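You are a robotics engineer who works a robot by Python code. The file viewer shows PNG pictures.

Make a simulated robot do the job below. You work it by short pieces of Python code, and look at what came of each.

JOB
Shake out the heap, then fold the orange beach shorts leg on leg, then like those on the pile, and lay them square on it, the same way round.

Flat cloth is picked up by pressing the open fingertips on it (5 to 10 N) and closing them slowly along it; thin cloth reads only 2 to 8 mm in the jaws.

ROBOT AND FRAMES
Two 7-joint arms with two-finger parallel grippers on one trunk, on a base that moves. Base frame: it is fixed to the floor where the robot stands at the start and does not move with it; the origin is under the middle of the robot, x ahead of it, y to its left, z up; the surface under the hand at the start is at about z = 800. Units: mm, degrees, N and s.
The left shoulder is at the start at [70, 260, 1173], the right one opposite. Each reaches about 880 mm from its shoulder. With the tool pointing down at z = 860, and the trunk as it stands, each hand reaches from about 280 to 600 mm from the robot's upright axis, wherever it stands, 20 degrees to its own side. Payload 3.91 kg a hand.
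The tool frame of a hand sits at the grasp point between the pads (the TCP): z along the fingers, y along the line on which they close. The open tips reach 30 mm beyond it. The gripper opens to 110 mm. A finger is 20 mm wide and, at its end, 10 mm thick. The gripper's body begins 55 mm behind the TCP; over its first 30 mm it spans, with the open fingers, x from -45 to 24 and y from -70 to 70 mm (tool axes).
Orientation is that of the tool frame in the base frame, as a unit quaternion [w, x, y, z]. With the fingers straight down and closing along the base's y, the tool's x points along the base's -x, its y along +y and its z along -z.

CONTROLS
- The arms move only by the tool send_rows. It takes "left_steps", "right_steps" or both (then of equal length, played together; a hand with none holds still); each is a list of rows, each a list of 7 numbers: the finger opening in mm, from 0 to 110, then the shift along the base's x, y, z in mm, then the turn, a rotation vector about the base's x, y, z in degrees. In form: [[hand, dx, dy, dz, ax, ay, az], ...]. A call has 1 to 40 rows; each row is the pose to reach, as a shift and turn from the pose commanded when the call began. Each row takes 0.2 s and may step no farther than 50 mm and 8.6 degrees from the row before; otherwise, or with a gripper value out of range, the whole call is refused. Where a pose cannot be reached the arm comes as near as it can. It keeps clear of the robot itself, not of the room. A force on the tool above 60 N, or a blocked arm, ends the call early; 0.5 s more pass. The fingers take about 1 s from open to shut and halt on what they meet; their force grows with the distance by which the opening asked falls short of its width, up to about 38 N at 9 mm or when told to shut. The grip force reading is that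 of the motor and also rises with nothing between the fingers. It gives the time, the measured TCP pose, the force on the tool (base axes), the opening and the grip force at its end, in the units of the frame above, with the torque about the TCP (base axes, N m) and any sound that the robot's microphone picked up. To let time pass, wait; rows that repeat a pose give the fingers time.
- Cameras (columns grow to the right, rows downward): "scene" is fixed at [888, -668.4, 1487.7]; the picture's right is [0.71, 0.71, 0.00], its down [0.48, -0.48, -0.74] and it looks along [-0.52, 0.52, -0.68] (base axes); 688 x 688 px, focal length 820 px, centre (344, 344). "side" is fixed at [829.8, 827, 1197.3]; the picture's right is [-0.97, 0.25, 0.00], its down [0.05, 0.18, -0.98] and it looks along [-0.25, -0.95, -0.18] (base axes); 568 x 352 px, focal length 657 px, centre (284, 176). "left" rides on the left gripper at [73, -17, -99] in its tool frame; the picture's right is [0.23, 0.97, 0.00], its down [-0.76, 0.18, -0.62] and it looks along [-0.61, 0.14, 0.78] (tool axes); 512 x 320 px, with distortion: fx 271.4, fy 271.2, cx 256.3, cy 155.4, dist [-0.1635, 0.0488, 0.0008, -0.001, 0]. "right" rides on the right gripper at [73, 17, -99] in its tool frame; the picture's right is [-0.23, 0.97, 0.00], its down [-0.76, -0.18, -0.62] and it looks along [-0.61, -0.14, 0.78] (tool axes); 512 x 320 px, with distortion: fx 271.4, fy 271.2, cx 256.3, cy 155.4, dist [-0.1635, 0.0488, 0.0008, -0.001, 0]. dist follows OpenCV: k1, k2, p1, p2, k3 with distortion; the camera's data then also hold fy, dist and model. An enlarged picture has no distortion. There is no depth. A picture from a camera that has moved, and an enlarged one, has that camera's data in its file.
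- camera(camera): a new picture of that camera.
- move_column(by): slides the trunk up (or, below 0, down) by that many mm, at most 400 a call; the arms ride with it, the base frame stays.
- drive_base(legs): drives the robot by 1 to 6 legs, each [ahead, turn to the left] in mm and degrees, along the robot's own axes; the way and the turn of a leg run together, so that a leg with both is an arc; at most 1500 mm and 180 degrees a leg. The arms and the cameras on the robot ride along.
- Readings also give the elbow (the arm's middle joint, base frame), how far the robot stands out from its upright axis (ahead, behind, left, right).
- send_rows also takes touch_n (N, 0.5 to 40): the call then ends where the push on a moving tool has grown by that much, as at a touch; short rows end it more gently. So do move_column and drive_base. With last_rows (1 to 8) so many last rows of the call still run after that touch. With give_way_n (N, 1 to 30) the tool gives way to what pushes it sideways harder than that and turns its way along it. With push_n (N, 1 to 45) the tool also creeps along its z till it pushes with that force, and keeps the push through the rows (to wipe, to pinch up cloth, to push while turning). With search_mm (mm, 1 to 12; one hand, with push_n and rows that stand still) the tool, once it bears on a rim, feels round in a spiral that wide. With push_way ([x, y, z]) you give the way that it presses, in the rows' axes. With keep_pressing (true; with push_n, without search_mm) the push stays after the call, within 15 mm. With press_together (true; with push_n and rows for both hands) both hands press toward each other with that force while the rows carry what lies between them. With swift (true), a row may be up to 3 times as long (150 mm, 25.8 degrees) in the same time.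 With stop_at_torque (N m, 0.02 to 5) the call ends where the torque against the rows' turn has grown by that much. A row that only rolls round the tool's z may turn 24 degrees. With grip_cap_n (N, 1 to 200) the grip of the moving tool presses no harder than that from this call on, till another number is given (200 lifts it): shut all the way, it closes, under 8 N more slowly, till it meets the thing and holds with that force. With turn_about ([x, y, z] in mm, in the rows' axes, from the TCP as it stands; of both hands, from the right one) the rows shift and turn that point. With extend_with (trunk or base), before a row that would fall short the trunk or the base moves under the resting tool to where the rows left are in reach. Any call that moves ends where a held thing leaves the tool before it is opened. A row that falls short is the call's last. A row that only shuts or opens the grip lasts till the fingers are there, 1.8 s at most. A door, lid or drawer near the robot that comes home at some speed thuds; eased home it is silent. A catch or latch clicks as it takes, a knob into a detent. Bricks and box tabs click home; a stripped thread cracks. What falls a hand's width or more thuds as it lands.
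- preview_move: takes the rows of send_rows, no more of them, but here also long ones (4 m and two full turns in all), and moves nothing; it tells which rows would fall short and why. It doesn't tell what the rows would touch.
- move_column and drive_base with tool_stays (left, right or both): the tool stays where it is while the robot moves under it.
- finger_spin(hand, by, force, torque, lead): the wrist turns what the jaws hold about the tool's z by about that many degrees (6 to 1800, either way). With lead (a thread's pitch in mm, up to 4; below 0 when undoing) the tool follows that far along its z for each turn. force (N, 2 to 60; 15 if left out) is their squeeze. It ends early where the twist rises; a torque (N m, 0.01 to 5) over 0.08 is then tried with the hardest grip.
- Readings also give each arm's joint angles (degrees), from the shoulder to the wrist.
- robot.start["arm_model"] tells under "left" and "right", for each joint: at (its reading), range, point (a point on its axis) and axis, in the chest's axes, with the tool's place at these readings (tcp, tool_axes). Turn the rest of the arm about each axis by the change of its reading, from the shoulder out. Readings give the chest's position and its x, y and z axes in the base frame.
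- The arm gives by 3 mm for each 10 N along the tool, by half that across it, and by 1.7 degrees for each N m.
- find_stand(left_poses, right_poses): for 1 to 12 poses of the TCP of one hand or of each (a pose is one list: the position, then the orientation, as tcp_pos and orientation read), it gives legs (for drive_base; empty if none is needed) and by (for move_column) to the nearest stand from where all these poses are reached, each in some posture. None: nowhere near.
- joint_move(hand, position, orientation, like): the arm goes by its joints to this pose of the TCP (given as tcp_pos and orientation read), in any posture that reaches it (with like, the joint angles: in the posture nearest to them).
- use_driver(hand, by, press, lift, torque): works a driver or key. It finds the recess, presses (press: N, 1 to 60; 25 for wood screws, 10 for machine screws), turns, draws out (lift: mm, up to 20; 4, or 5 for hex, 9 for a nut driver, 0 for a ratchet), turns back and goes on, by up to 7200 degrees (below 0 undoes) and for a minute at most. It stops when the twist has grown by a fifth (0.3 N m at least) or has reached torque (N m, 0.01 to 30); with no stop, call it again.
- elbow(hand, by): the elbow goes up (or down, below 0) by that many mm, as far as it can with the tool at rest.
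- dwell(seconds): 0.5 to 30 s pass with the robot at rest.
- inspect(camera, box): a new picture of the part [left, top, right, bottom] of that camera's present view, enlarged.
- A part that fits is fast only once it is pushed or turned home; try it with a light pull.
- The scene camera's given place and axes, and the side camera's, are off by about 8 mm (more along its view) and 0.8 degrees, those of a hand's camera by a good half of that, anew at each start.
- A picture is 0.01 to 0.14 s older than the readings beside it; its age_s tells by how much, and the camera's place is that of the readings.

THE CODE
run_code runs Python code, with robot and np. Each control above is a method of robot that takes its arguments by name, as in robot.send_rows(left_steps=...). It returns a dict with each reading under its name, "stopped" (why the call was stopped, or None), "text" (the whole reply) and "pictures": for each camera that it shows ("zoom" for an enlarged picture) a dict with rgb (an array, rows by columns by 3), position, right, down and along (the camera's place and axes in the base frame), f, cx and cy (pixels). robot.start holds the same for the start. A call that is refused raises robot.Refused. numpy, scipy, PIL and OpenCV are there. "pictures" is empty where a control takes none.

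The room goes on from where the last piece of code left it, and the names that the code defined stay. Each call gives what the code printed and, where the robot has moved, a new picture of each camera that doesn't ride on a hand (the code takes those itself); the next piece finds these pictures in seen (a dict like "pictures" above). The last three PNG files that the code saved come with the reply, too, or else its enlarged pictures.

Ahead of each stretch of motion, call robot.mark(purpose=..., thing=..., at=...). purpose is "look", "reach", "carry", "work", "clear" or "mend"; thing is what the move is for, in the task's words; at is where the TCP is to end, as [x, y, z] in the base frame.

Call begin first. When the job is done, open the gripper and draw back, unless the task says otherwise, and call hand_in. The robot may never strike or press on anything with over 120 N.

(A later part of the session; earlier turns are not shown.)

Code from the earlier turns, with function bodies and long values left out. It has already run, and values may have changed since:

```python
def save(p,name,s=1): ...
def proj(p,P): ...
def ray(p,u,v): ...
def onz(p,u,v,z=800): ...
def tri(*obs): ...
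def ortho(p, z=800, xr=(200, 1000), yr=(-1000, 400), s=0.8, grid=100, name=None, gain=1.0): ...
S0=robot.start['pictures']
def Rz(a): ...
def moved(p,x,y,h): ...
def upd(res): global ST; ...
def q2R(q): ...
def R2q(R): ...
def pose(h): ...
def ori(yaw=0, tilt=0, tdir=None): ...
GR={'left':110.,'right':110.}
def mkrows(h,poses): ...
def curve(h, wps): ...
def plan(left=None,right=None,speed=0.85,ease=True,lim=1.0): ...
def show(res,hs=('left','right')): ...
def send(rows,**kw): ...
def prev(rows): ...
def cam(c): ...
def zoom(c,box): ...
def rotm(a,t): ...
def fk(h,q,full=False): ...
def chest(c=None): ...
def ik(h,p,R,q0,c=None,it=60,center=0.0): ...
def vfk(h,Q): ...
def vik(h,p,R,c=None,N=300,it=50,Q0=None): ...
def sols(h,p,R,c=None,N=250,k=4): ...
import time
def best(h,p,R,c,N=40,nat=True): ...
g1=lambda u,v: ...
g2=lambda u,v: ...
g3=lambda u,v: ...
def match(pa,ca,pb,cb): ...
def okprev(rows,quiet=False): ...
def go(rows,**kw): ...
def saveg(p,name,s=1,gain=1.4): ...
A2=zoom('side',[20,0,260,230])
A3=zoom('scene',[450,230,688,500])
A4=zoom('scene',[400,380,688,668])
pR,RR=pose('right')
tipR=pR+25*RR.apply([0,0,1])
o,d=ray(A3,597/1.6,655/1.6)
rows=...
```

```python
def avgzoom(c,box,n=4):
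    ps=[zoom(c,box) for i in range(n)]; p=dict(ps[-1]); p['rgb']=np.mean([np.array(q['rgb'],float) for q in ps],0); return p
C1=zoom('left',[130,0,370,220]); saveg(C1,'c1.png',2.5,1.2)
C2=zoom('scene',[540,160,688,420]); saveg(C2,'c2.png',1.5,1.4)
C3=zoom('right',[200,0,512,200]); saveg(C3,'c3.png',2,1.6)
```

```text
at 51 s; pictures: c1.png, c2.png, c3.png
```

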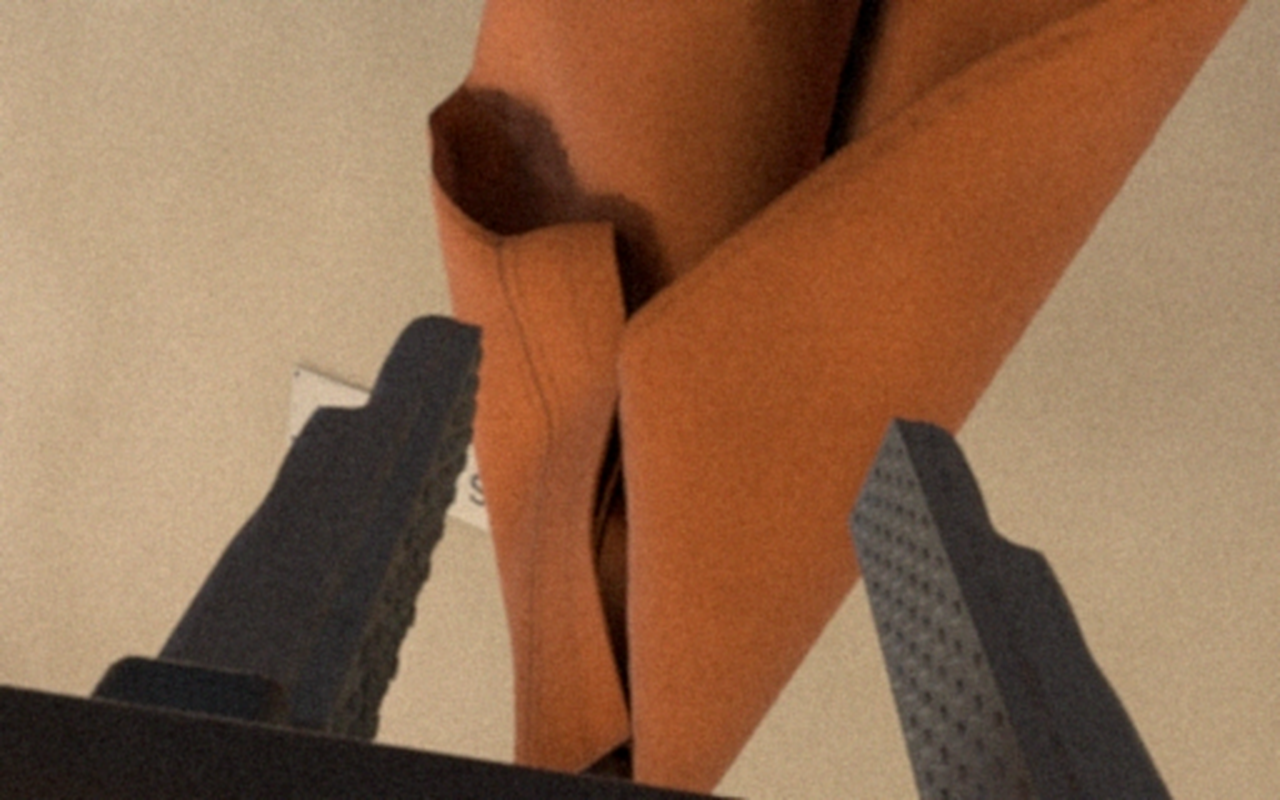

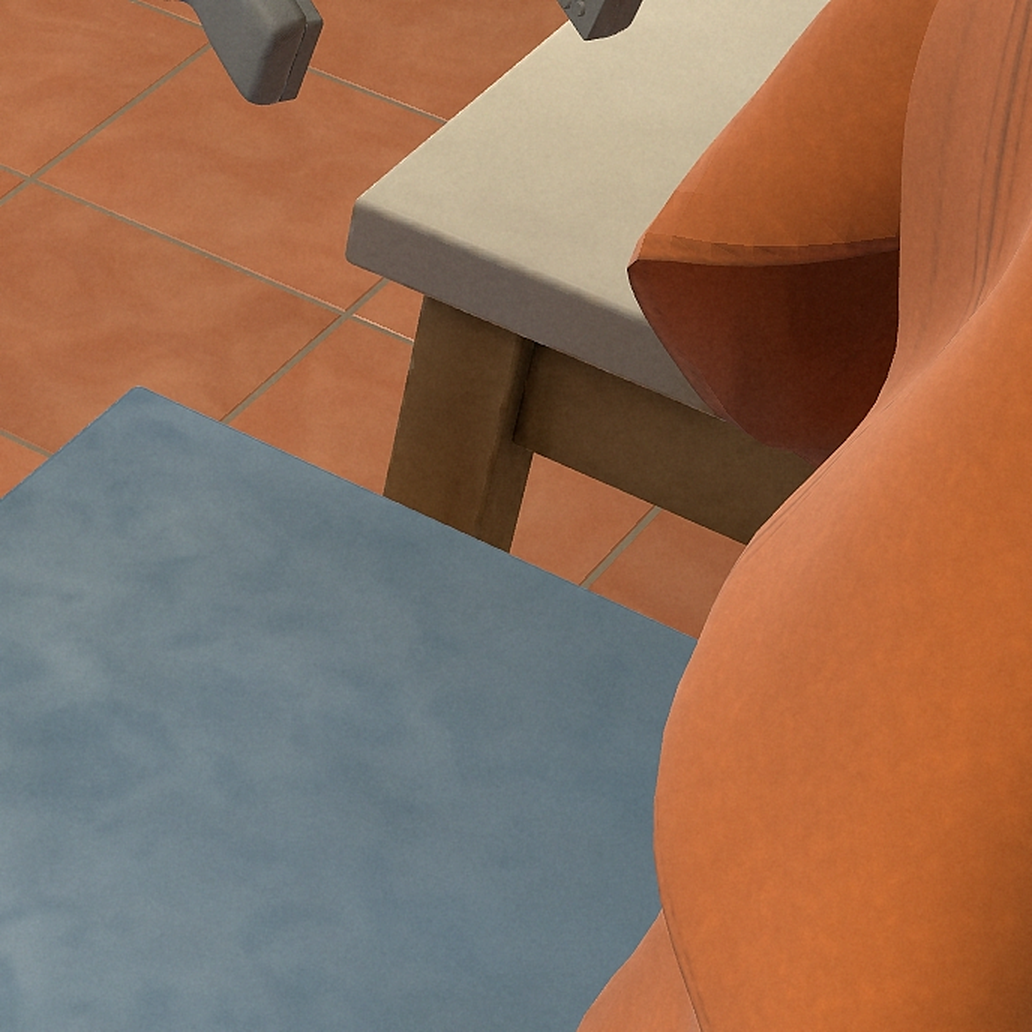

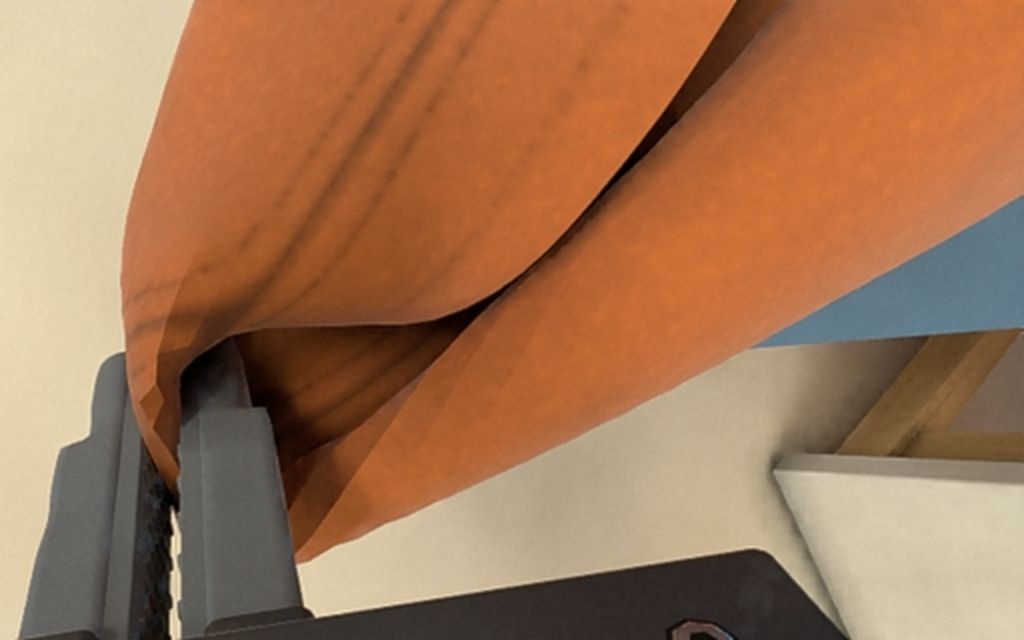

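```python
c1=lambda u,v:(C1,u/2.5,v/2.5); c2=lambda u,v:(C2,u/1.5,v/1.5)
sil=[(935,0),(905,100),(900,250),(895,350),(878,400),(830,460),(780,510),(745,550),(700,640),(670,720),(655,800),(660,910),(700,1030)]
match(c1,[(612,223),(500,237),(460,210),(432,160),(432,115),(465,85),(620,290),(615,400),(590,520),(610,650),(630,735)],c2,sil)
print('cone tip',tri(c1(1240,0),c2(630,270)))
match(c1,[(1100,10),(900,115),(750,220),(630,320)],c2,[(630,270),(750,262),(900,245)])
print(C1['position'],pose('right')[0]+25*pose('right')[1].apply([0,0,1]))
for uv in [(612,223),(500,237)]:
    o,d=ray(*c1(*uv)); print(uv,d.round(3))
    for t in (230,250,270,290,310): print('  ',(o+d*t).round(0),(proj(C2,o+d*t)*1.5).round(0))
```

```text
(612, 223) (array([ 724.3, -253. , 1159.5]), [0.1, 0.1])
(500, 237) (array([ 735.7, -293.5, 1172.1]), [0.1, 0.1])
(460, 210) (array([ 741.3, -312.1, 1168. ]), [0.1, 0.1])
(432, 160) (array([ 754. , -332.9, 1156.3]), [0.0, 0.0])
(432, 115) (array([ 770.4, -345.1, 1143.6]), [1.1, 1.1])
(465, 85) (array([ 765.9, -331.9, 1132. ]), [0.0, 0.0])
(620, 290) (array([ 730.7, -249.7, 1176.8]), [0.1, 0.1])
(615, 400) (array([ 727.4, -243. , 1207.2]), [0.1, 0.1])
(590, 520) (array([ 720.5, -240.3, 1243.3]), [0.1, 0.1])
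(610, 650) (array([ 710.3, -225.5, 1257.1]), [18.4, 18.4])
(630, 735) (array([ 697.4, -209.8, 1258.7]), [30.2, 30.2])
cone tip (array([ 633.3, -131.9, 1106.3]), [2.4, 2.4])
(1100, 10) (array([ 638.4, -146. , 1111.8]), [1.4, 1.4])
(900, 115) (array([ 649.9, -170.8, 1129. ]), [1.9, 1.9])
(750, 220) (array([ 663. , -196.7, 1149.4]), [0.4, 0.4])
(630, 320) (array([ 688.7, -227.8, 1178. ]), [0.1, 0.1])
[ 477.9 -143.3 1146. ] [ 767.59455829 -231.57549979 1361.25476327]
(612, 223) [ 0.912 -0.406  0.05 ]
   [ 688. -237. 1157.] [633. 386.]
   [ 706. -245. 1158.] [702. 449.]
   [ 724. -253. 1159.] [775. 515.]
   [ 742. -261. 1160.] [852. 585.]
   [ 761. -269. 1161.] [934. 658.]
(500, 237) [ 0.861 -0.502  0.087]
   [ 676. -259. 1166.] [509. 370.]
   [ 693. -269. 1168.] [565. 432.]
   [ 710. -279. 1169.] [624. 498.]
   [ 727. -289. 1171.] [687. 568.]
   [ 745. -299. 1173.] [754. 642.]
at 51 s; pictures: none, as the robot has not moved
```

```python
Rl=ori(70,125,-20); zl=Rl.apply([0,0,1]); print(zl,Rl.apply([1,0,0]))
T=np.array([741,-288,1193.]); 
pre=T-115*zl
print(pre)
sols('left',pre,Rl); sols('left',T-30*zl,Rl)
rows=plan(left=[(60,[585,-215,1140],ori(25,100,-23)),(65,pre,Rl)])
okprev(rows)
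rows2=plan(left=[(60,[585,-215,1140],ori(25,100,-23)),(65,pre,Rl),(65,T-30*zl,Rl)])
okprev(rows2)
```

```text
[ 0.76975113 -0.2801665   0.57357644] [-3.42020143e-01 -9.39692621e-01 -1.66533454e-16]
[ 652.4786199  -255.78085255 1127.03870982]
    [ 19.   0. -71.  76.  57.  25. 110.] margin 23 elbow [ 328.   14. 1063.]
    [  4.  -9. -36.  82.  11.  36.  84.] margin 14 elbow [ 245.  -38. 1049.]
    [ 33.  -4. -79.  67.  64.  14. 119.] margin 19 elbow [ 404.   -9. 1106.]
    [ 15. -12. -37.  76.  15.  30.  87.] margin 11 elbow [ 312.  -59. 1070.]
14 rows: every row is in reach
16 rows: every row is in reach
at 51 s; pictures: scene, side
```

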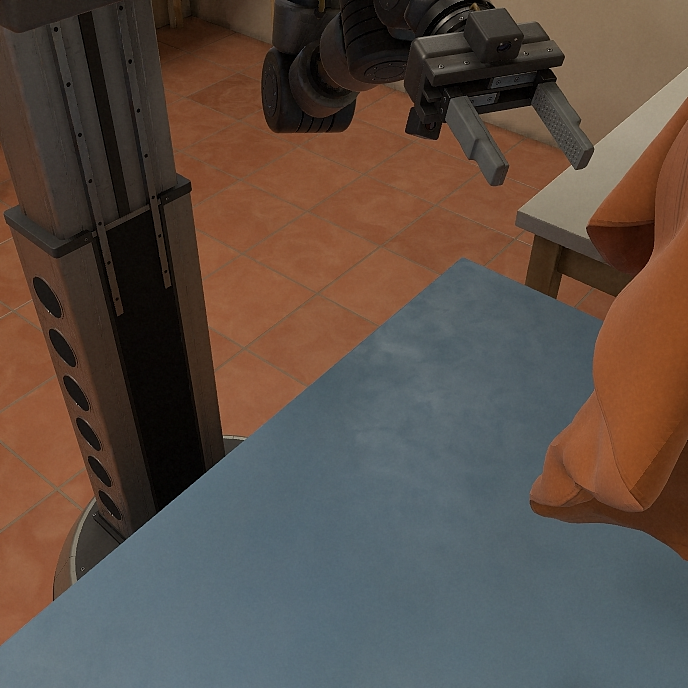

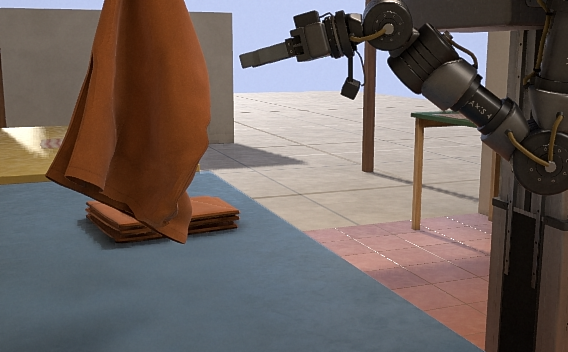

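```python
robot.mark(purpose='reach',thing='shorts: first waistband corner',at=(T-30*zl).tolist())
if go(rows):
    L4=cam('left'); saveg(L4,'l4.png',2,1.3)
    D1=zoom('left',[130,0,370,200]); saveg(D1,'c1.png',2.5,1.3)
    D2=zoom('scene',[500,180,688,440]); saveg(D2,'c2.png',1.5,1.4)
```

```text
14 rows: every row is in reach
t 54.7 stopped None
left [652.5, -255.8, 1127.4] [-0.506, 0.267, -0.379, 0.728] F [0.5, 0.7, -0.5] w 65.2 gf 0.1 q [5.3, -7.1, -40.3, 81.8, 17.0, 35.0, 87.9] el [252.0, -29.0, 1049.0]
right [747.6, -228.6, 1375.1] [0.343, -0.477, 0.748, -0.309] F [0.1, -0.4, -2.4] w 4.7 gf 37.7 q [131.7, -9.1, -120.9, 97.8, -72.4, -13.3, 131.1] el [495.0, -387.0, 1652.0]
base [137.0, -226.1, 2.5] chest [132.6, -227.1, 1417.9]
left joints allow a turn about the tool's z of: [290.0, 0.0]
at 57 s; pictures: scene, side, l4.png, c1.png, c2.png
```

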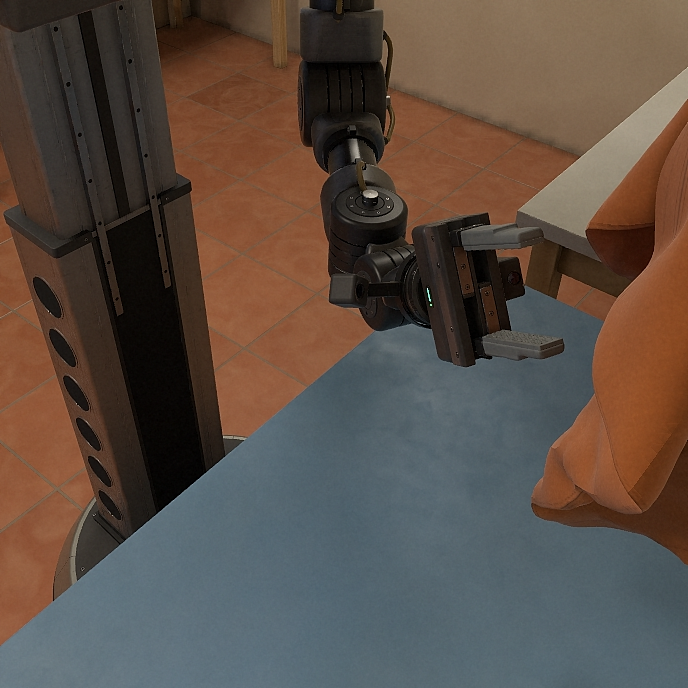

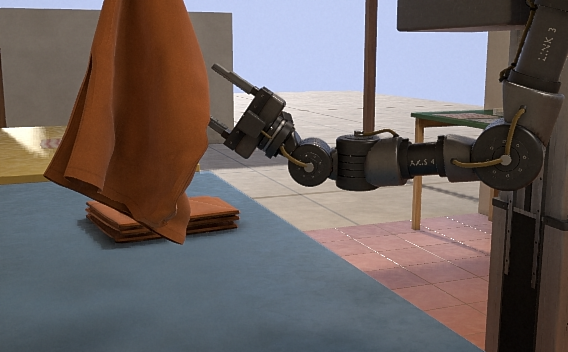

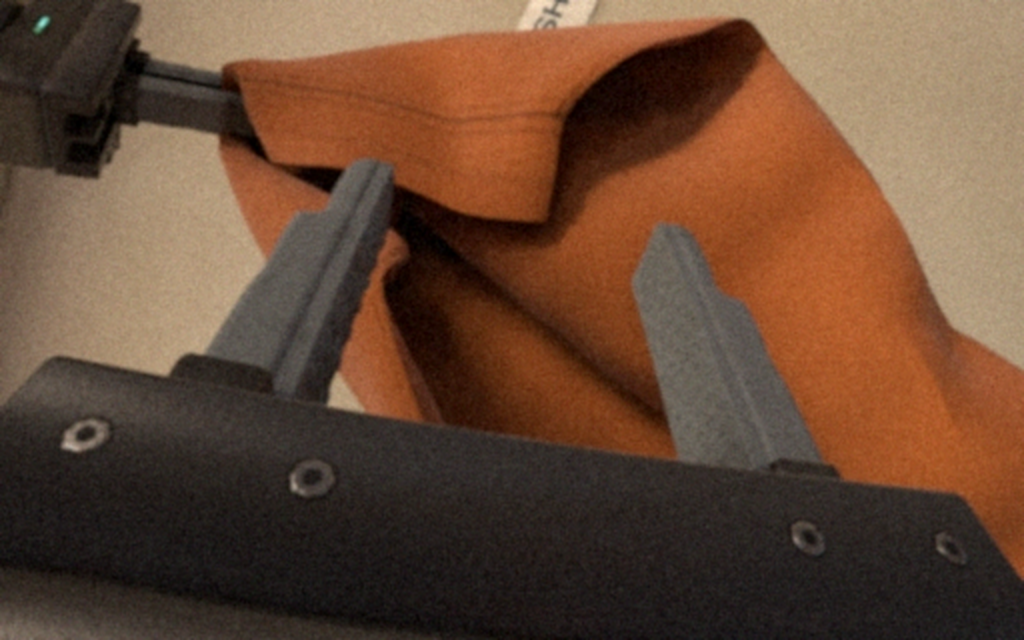

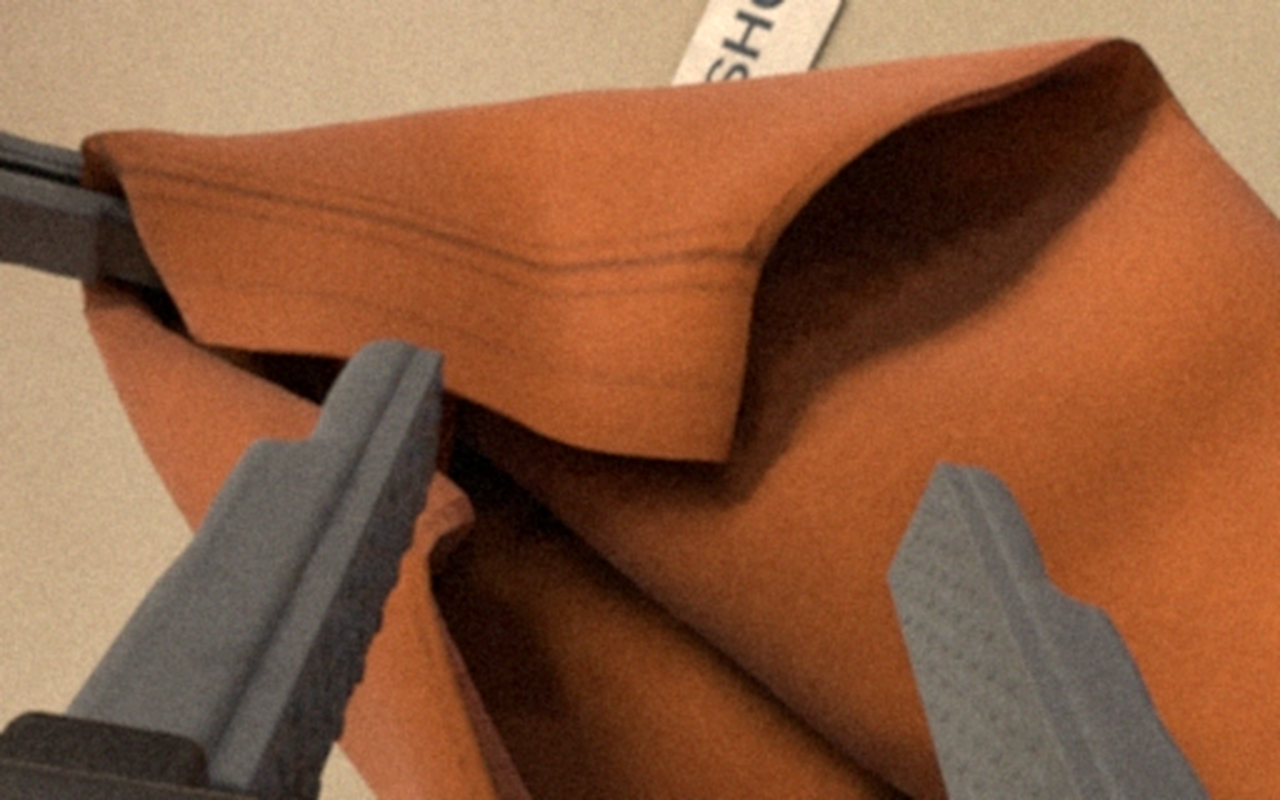

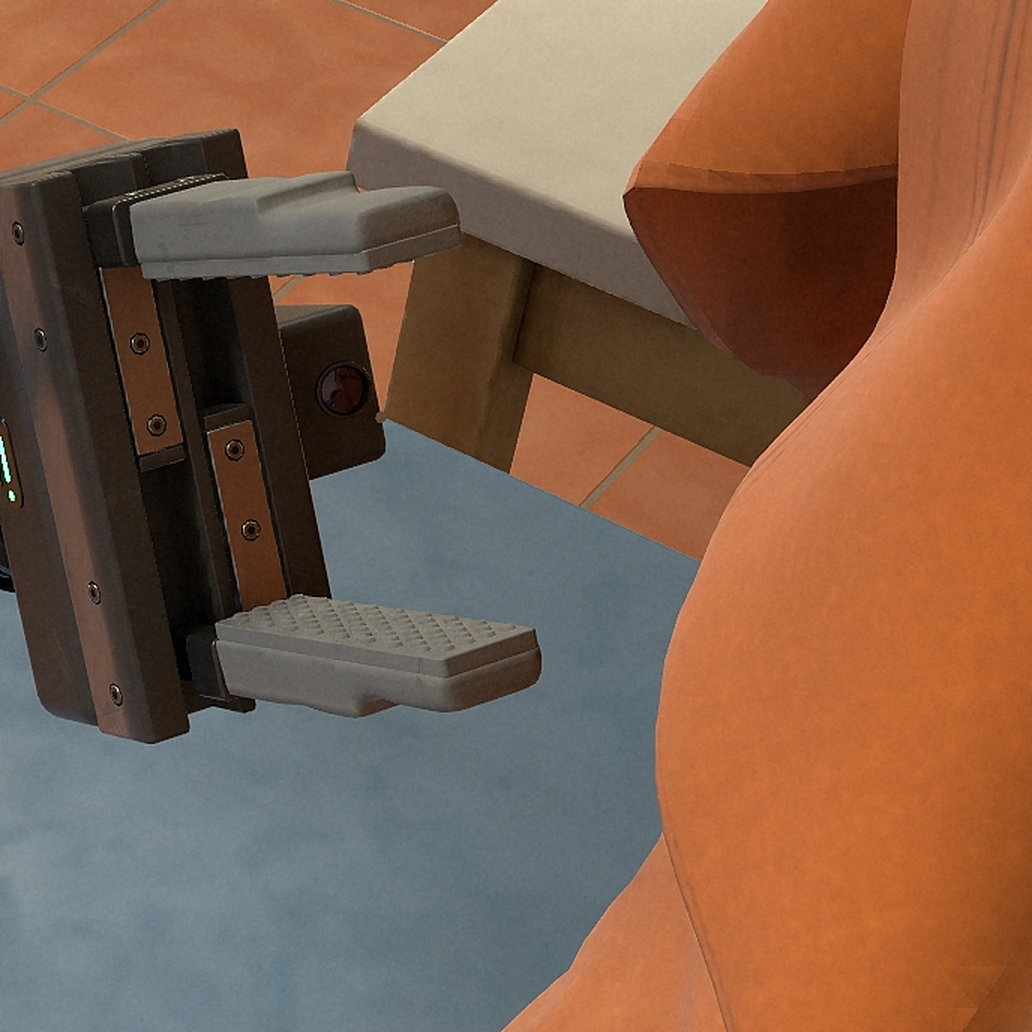

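```python
d1=lambda u,v:(D1,u/2.5,v/2.5)
print('corner',tri(c1(612,223),d1(725,460)))
print('seam end',tri(c1(500,237),d1(757,260)))
print('kink',tri(c1(550,425),d1(540,268)))
print('shadow',tri(c1(622,197),d1(738,503)),tri(c1(580,195),d1(820,390)))
match(c1,[(480,90),(520,100),(560,140),(575,190),(620,197)],d1,[(1170,95),(1100,190),(1000,295),(900,345),(830,380),(790,440),(738,503)])
print('fold1 end',tri(c1(432,115),d1(1125,42)))
```

```text
corner (array([ 740.1, -261.2, 1162. ]), [2.0, 2.0])
seam end (array([ 742.8, -299.6, 1174.9]), [2.6, 2.6])
kink (array([ 754.8, -277.5, 1231.5]), [2.9, 2.9])
shadow (array([ 733.4, -256.2, 1153.6]), [1.2, 1.2]) (array([ 759.2, -282. , 1156.8]), [1.3, 1.3])
(480, 90) (array([ 786. , -338.9, 1131.5]), [0.0, 0.0])
(520, 100) (array([ 686.6, -265.5, 1137.2]), [1.0, 1.0])
(560, 140) (array([ 703.2, -262.3, 1143.2]), [0.9, 0.9])
(575, 190) (array([ 785.6, -296.3, 1155.5]), [0.0, 0.0])
(620, 197) (array([ 732.8, -256.4, 1153.6]), [1.0, 1.0])
fold1 end (array([ 816.2, -379.9, 1144.6]), [2.6, 2.6])
at 57 s; pictures: none, as the robot has not moved
```

```python
T=np.array([753,-294,1200.]); tc=T-30*zl
rows=plan(left=[(54,tc,Rl)],speed=0.45)
robot.mark(purpose='reach',thing='shorts: first waistband corner',at=tc.tolist())
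if go(rows):
    L4=cam('left'); saveg(L4,'l4.png',2,1.3)
    D2=zoom('scene',[500,180,688,440]); saveg(D2,'c2.png',1.5,1.4)
```

```text
5 rows: every row is in reach
t 60.3 stopped None
left [730.0, -285.5, 1183.2] [-0.509, 0.264, -0.378, 0.727] F [0.2, 0.5, -0.3] w 55.4 gf 0.0 q [23.5, -8.1, -54.5, 71.0, 38.0, 25.7, 102.7] el [360.0, -36.0, 1085.0]
right [747.3, -227.9, 1375.1] [0.343, -0.477, 0.748, -0.31] F [0.3, -0.3, -2.5] w 4.7 gf 38.0 q [131.7, -9.1, -120.9, 97.8, -72.4, -13.3, 131.1] el [495.0, -387.0, 1652.0]
base [136.9, -226.1, 2.5] chest [132.3, -226.5, 1418.0]
left joints allow a turn about the tool's z of: [300.0, 0.0]
at 62 s; pictures: scene, side, l4.png, c2.png
```

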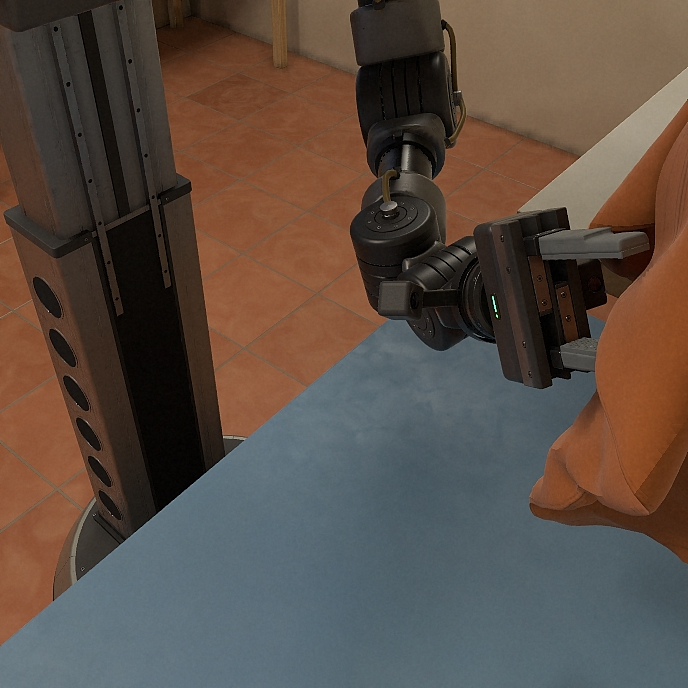

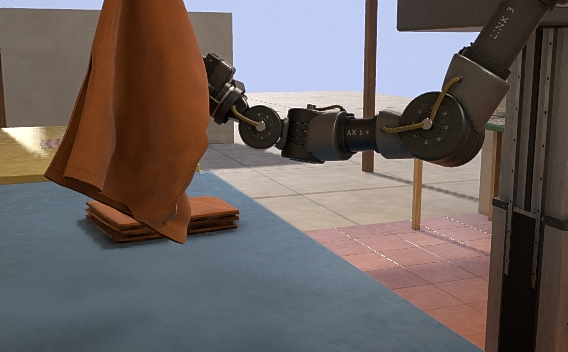

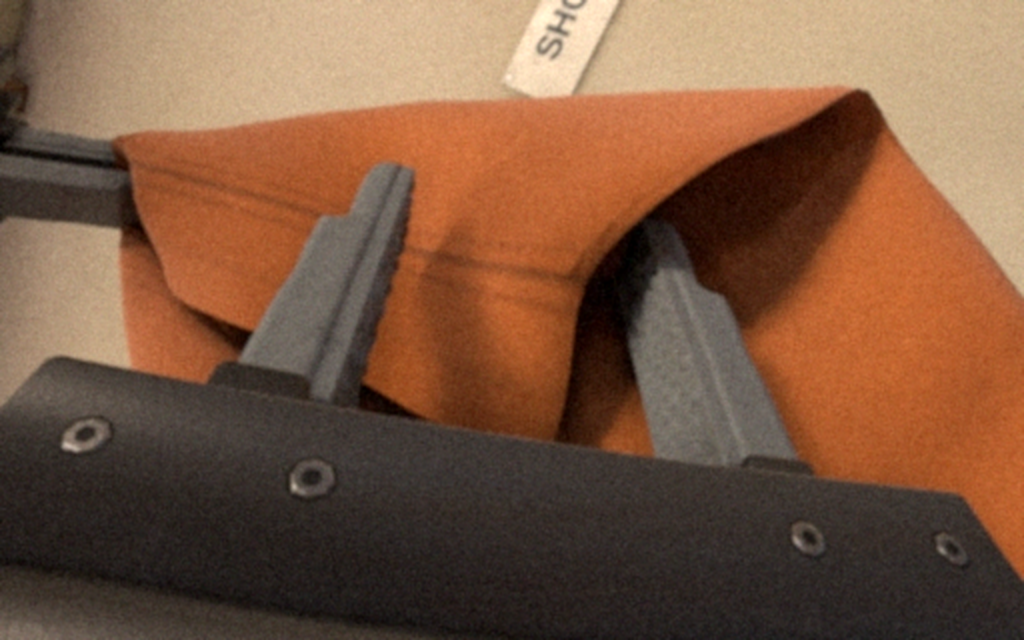

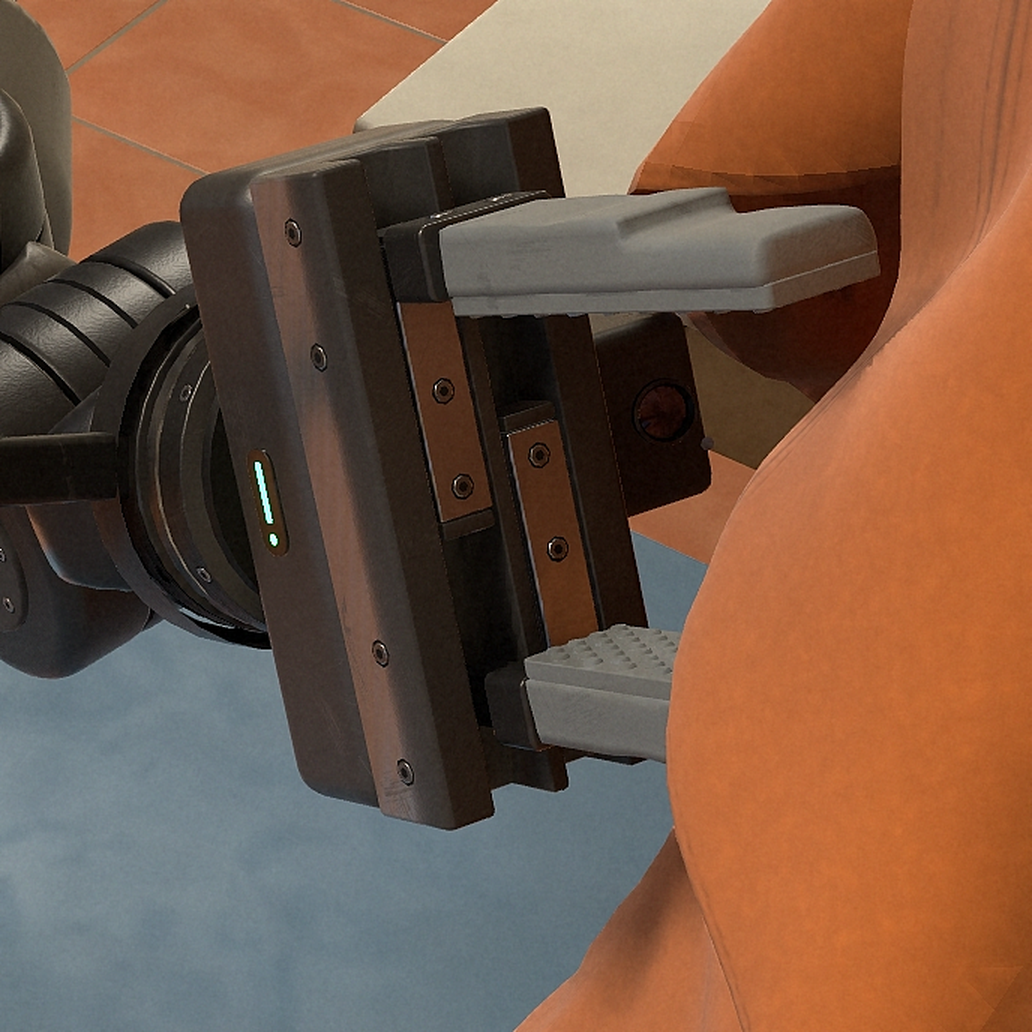

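```python
send({'left_steps':[[0,0,0,0,0,0,0]]})
L4=cam('left'); saveg(L4,'l4.png',2,1.3)
```

```text
t 63.5 stopped None
left [730.2, -285.8, 1182.9] [-0.509, 0.264, -0.378, 0.727] F [0.3, 0.5, 0.2] w 2.9 gf 37.4 q [23.5, -8.0, -54.5, 71.2, 37.9, 25.6, 102.7] el [359.0, -36.0, 1085.0]
right [747.8, -228.5, 1374.8] [0.343, -0.477, 0.748, -0.309] F [-0.1, -0.1, -2.8] w 4.7 gf 38.3 q [131.7, -9.1, -120.9, 97.8, -72.4, -13.3, 131.2] el [495.0, -387.0, 1652.0]
base [136.9, -226.1, 2.5] chest [132.8, -227.1, 1418.0]
left joints allow a turn about the tool's z of: [300.0, 0.0]
at 64 s; pictures: scene, side, l4.png
```

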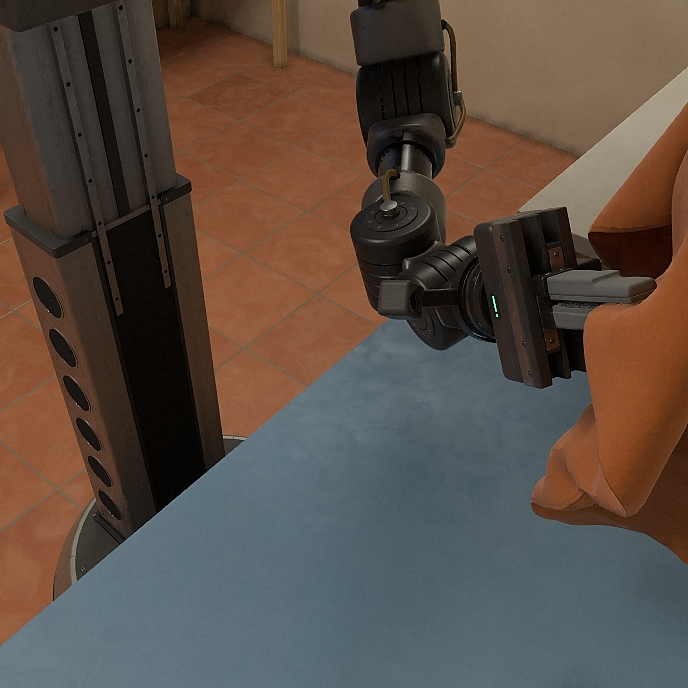

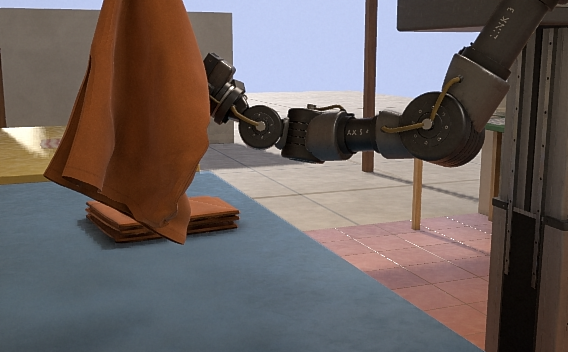

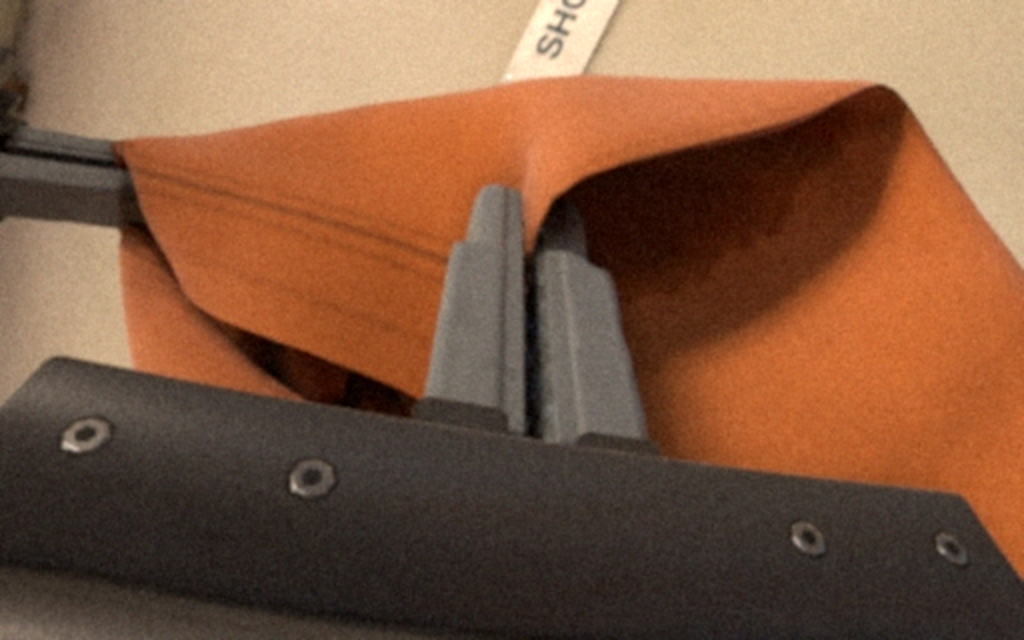

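```python
def tw(g,tip,R): return (g,np.array(tip,float)-30*R.apply([0,0,1]),R)
Lw=[tw(0,[705,-250,1250],ori(35,108,-25)),tw(0,[705,-190,1330],ori(-12,92,-33)),tw(0,[715,-185,1410],ori(-42,82))]
Rw=[tw(0,[792,-295,1350],ori(72,60,-4)),tw(0,[785,-320,1320],ori(80,62,5)),tw(0,[760,-305,1310],ori(88,64,14))]
rows=plan(left=Lw,right=Rw,speed=0.8)
robot.mark(purpose='work',thing='shorts: hand over to the waistband corner',at=Lw[-1][1].tolist())
go(rows)
```

```text
15 rows: every row is in reach
t 68.4 stopped None
left [693.4, -170.6, 1403.7] [0.601, 0.286, 0.711, -0.228] F [2.7, -18.7, -21.9] w 3.2 gf 37.7 q [85.0, 36.7, -71.8, 125.8, -32.9, -40.3, 105.1] el [504.0, 251.0, 1400.0]
right [733.2, -304.0, 1332.1] [0.469, -0.581, 0.614, -0.258] F [-2.4, 18.9, 18.8] w 5.4 gf 38.1 q [124.8, 15.3, -124.1, 123.9, -54.3, -49.1, 109.6] el [531.0, -547.0, 1616.0]
base [136.9, -226.1, 2.5] chest [133.0, -226.8, 1417.8]
left joints allow a turn about the tool's z of: [280.0, -70.0]
right joints allow a turn about the tool's z of: [60.0, -280.0]
at 69 s; pictures: scene, side
```

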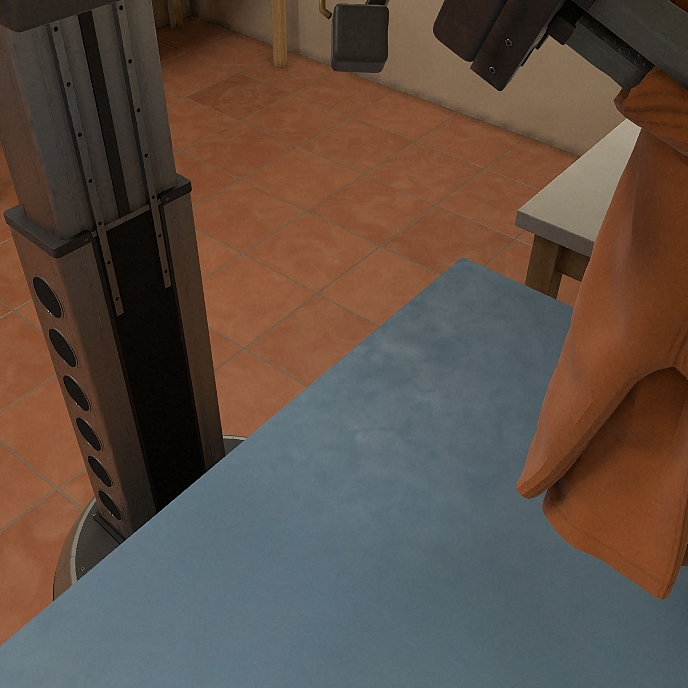

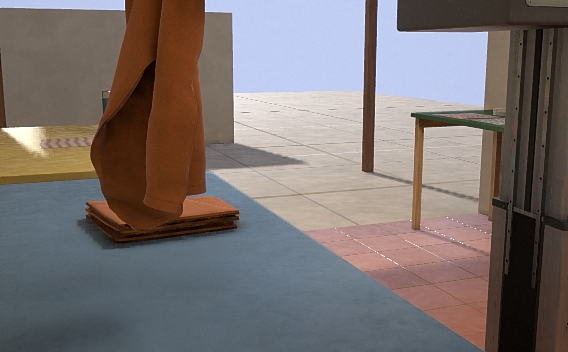

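```python
saveg(cam('left'),'l4.png',2,1.3); saveg(cam('right'),'r4.png',2,1.3)
```

```text
at 73 s; pictures: l4.png, r4.png
```

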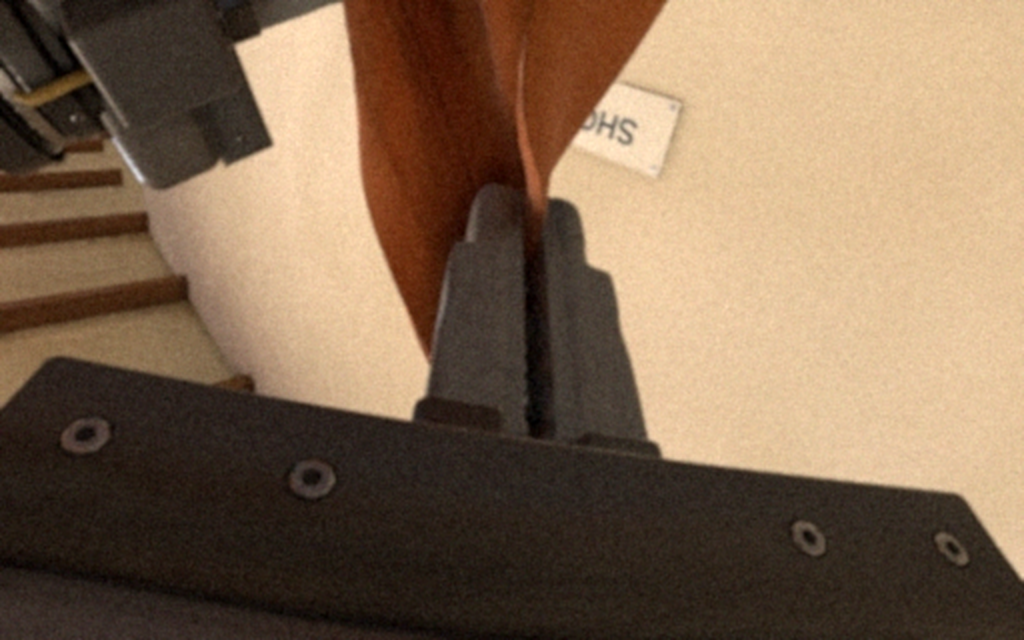

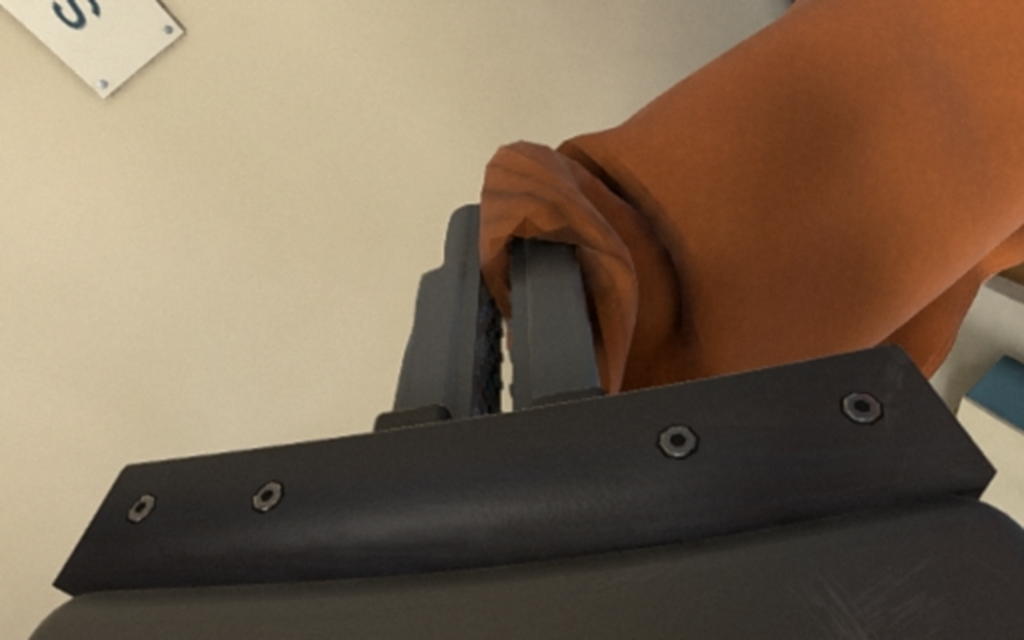

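```python
pR,RR=pose('right'); zr=RR.apply([0,0,1])
GR['right']=0.
r1=mkrows('right',[(0,pR+[-2,8,8],RR),(30,pR+[-4,12,12],RR),(40,pR+[-4,10,10]-10*zr,RR),(45,pR+[-4,5,5]-35*zr,RR),(50,pR+[-4,-10,0]-65*zr,RR)])
rest=plan(right=[(50,pR+[-4,-10,0]-65*zr,RR),(60,[655,-400,1270],ori(98,68,15)),(70,[625,-385,1130],ori(105,70,15))],ease=True)['right_steps']
rest=[x for x in rest if x[3]<r1[-1][3]-3 and x[2]<r1[-1][2]]
rows={'right_steps':r1+rest}
print(np.array(rows['right_steps']).round(0))
robot.mark(purpose='reach',thing='shorts: second waistband corner',at=[625,-385,1130])
okprev(rows)
```

```text
[[   0.   -2.    8.    8.    0.    0.    0.]
 [  30.   -4.   12.   12.    0.    0.    0.]
 [  40.  -13.    8.   14.    0.    0.    0.]
 [  45.  -35.   -3.   20.    0.    0.    0.]
 [  50.  -61.  -25.   28.    0.    0.    0.]
 [  53.  -69.  -52.   11.   -3.   -2.    2.]
 [  57.  -73.  -81.  -23.   -6.   -4.    3.]
 [  60.  -78.  -96.  -59.   -8.   -6.    5.]
 [  62.  -84.  -96.  -91.  -10.   -7.    5.]
 [  65.  -91.  -94. -125.  -11.   -7.    6.]
 [  67.  -99.  -90. -160.  -13.   -8.    7.]
 [  69. -105.  -85. -189.  -14.   -9.    7.]
 [  70. -108.  -81. -202.  -15.   -9.    7.]]
13 rows: every row is in reach
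at 74 s; pictures: scene, side
```

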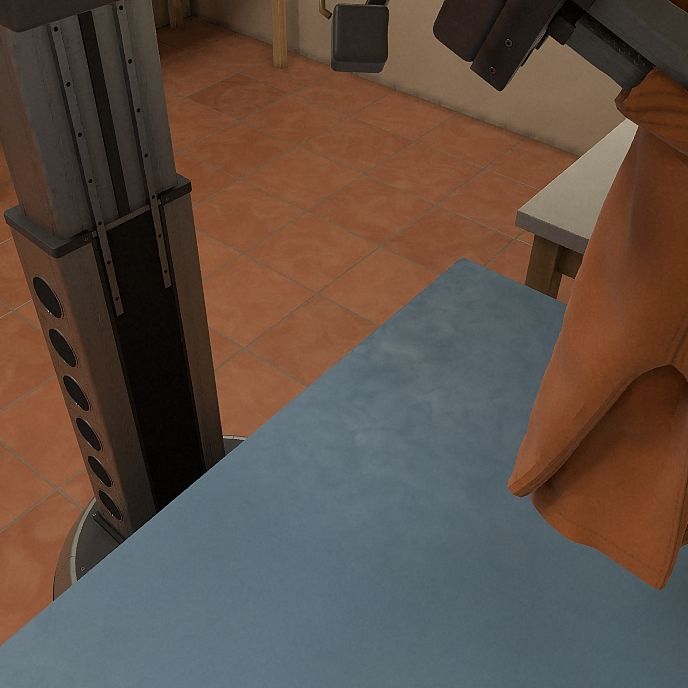

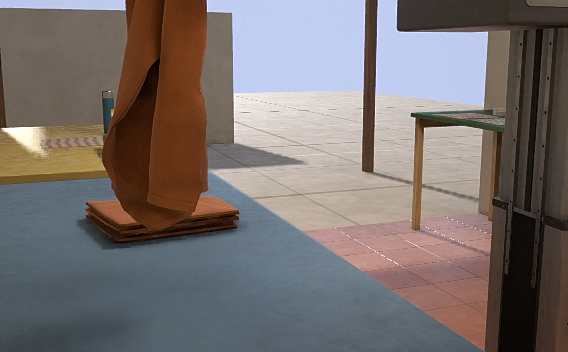

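```python
r1=mkrows('right',[(0,pR+[-2,8,8],RR),(40,pR+[-2,8,8],RR),(40,pR+[-4,10,10]-12*zr,RR),(45,pR+[-4,5,5]-38*zr,RR),(50,pR+[-4,-10,0]-68*zr,RR)])
robot.mark(purpose='clear',thing='shorts: middle of the waistband',at=(pR+[-4,-10,0]-68*zr).tolist())
res=send({'right_steps':r1})
if np.linalg.norm(res['right_contact_force'])<1.5 and res['left_width']>1.5:
    robot.mark(purpose='reach',thing='shorts: second waistband corner',at=[625,-385,1130])
    go(plan(right=[(60,[655,-390,1270],ori(98,68,15)),(70,[625,-385,1130],ori(105,70,15))]))
    time.sleep(2.5)
saveg(cam('right'),'r4.png',2,1.3)
```

```text
t 77.0 stopped None
left [692.9, -164.8, 1413.5] [0.613, 0.273, 0.704, -0.233] F [0.3, 0.3, -3.0] w 2.9 gf 37.9 q [84.5, 37.6, -70.9, 126.5, -31.3, -41.3, 104.7] el [500.0, 256.0, 1398.0]
right [669.4, -335.8, 1353.2] [0.458, -0.588, 0.611, -0.266] F [0.0, -0.3, -0.2] w 50.0 gf 0.1 q [134.2, 12.4, -126.3, 139.1, -65.1, -48.4, 130.0] el [496.0, -530.0, 1666.0]
base [136.9, -226.1, 2.5] chest [132.7, -226.9, 1418.0]
right joints allow a turn about the tool's z of: [40.0, -300.0]
7 rows: right hand would fall short: row 3, 4, 5 (row 3: joint 3, 4 at its end (1 is at the shoulder); short by 18.0 mm and 2.0 degrees; another posture of the arm reaches the last pose; with extend_with the robot looks for a place from which the rows are in reach)
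NOT SENT
at 81 s; pictures: scene, side, r4.png
```

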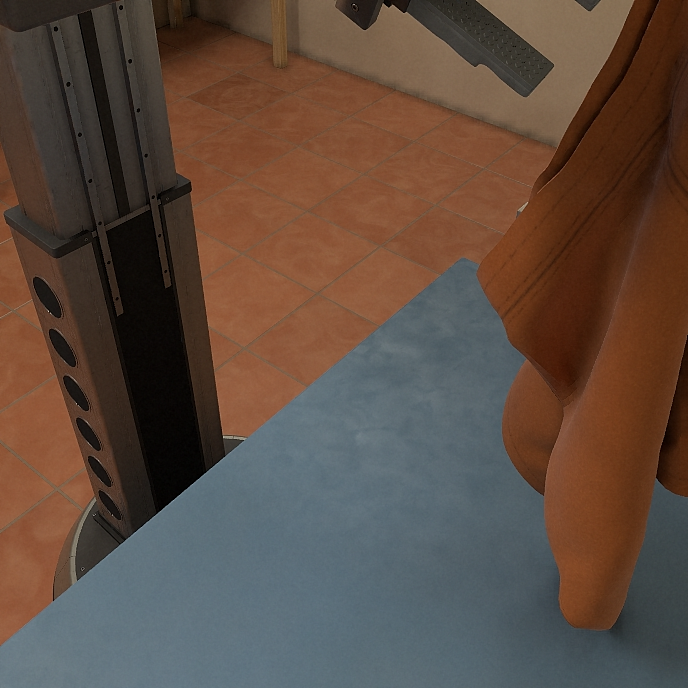

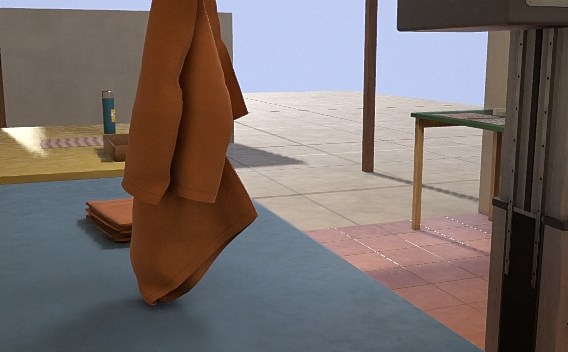

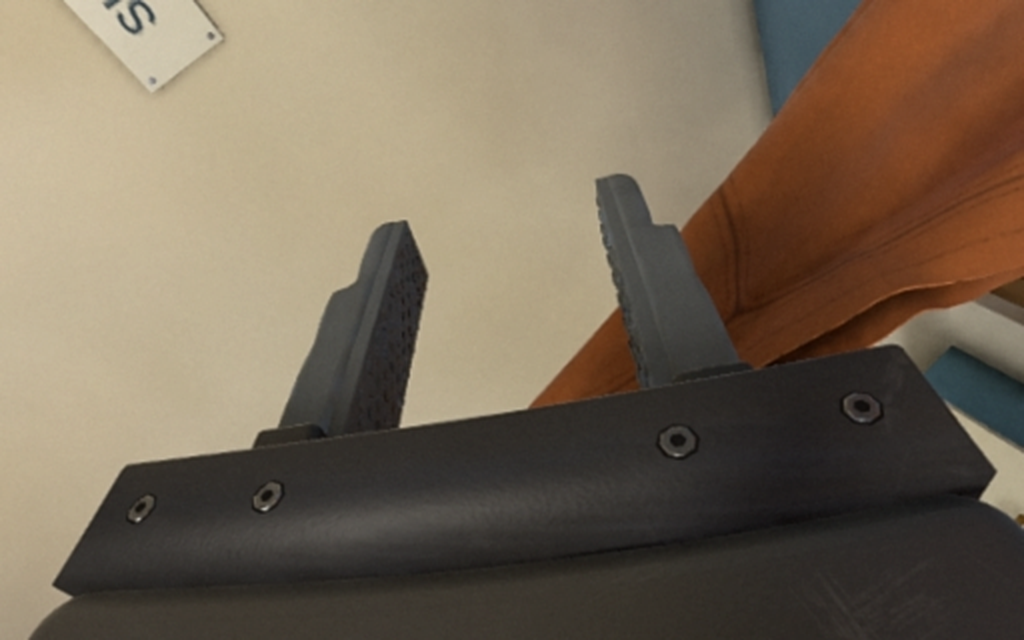

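```python
E1=zoom('scene',[450,130,660,420]); saveg(E1,'c1.png',1.5,1.6)
E2=zoom('side',[170,10,290,170]); saveg(E2,'c2.png',2.5,1.4)
E3=zoom('right',[330,0,512,200]); saveg(E3,'c3.png',2.2,1.6)
```

```text
at 85 s; pictures: c1.png, c2.png, c3.png
```

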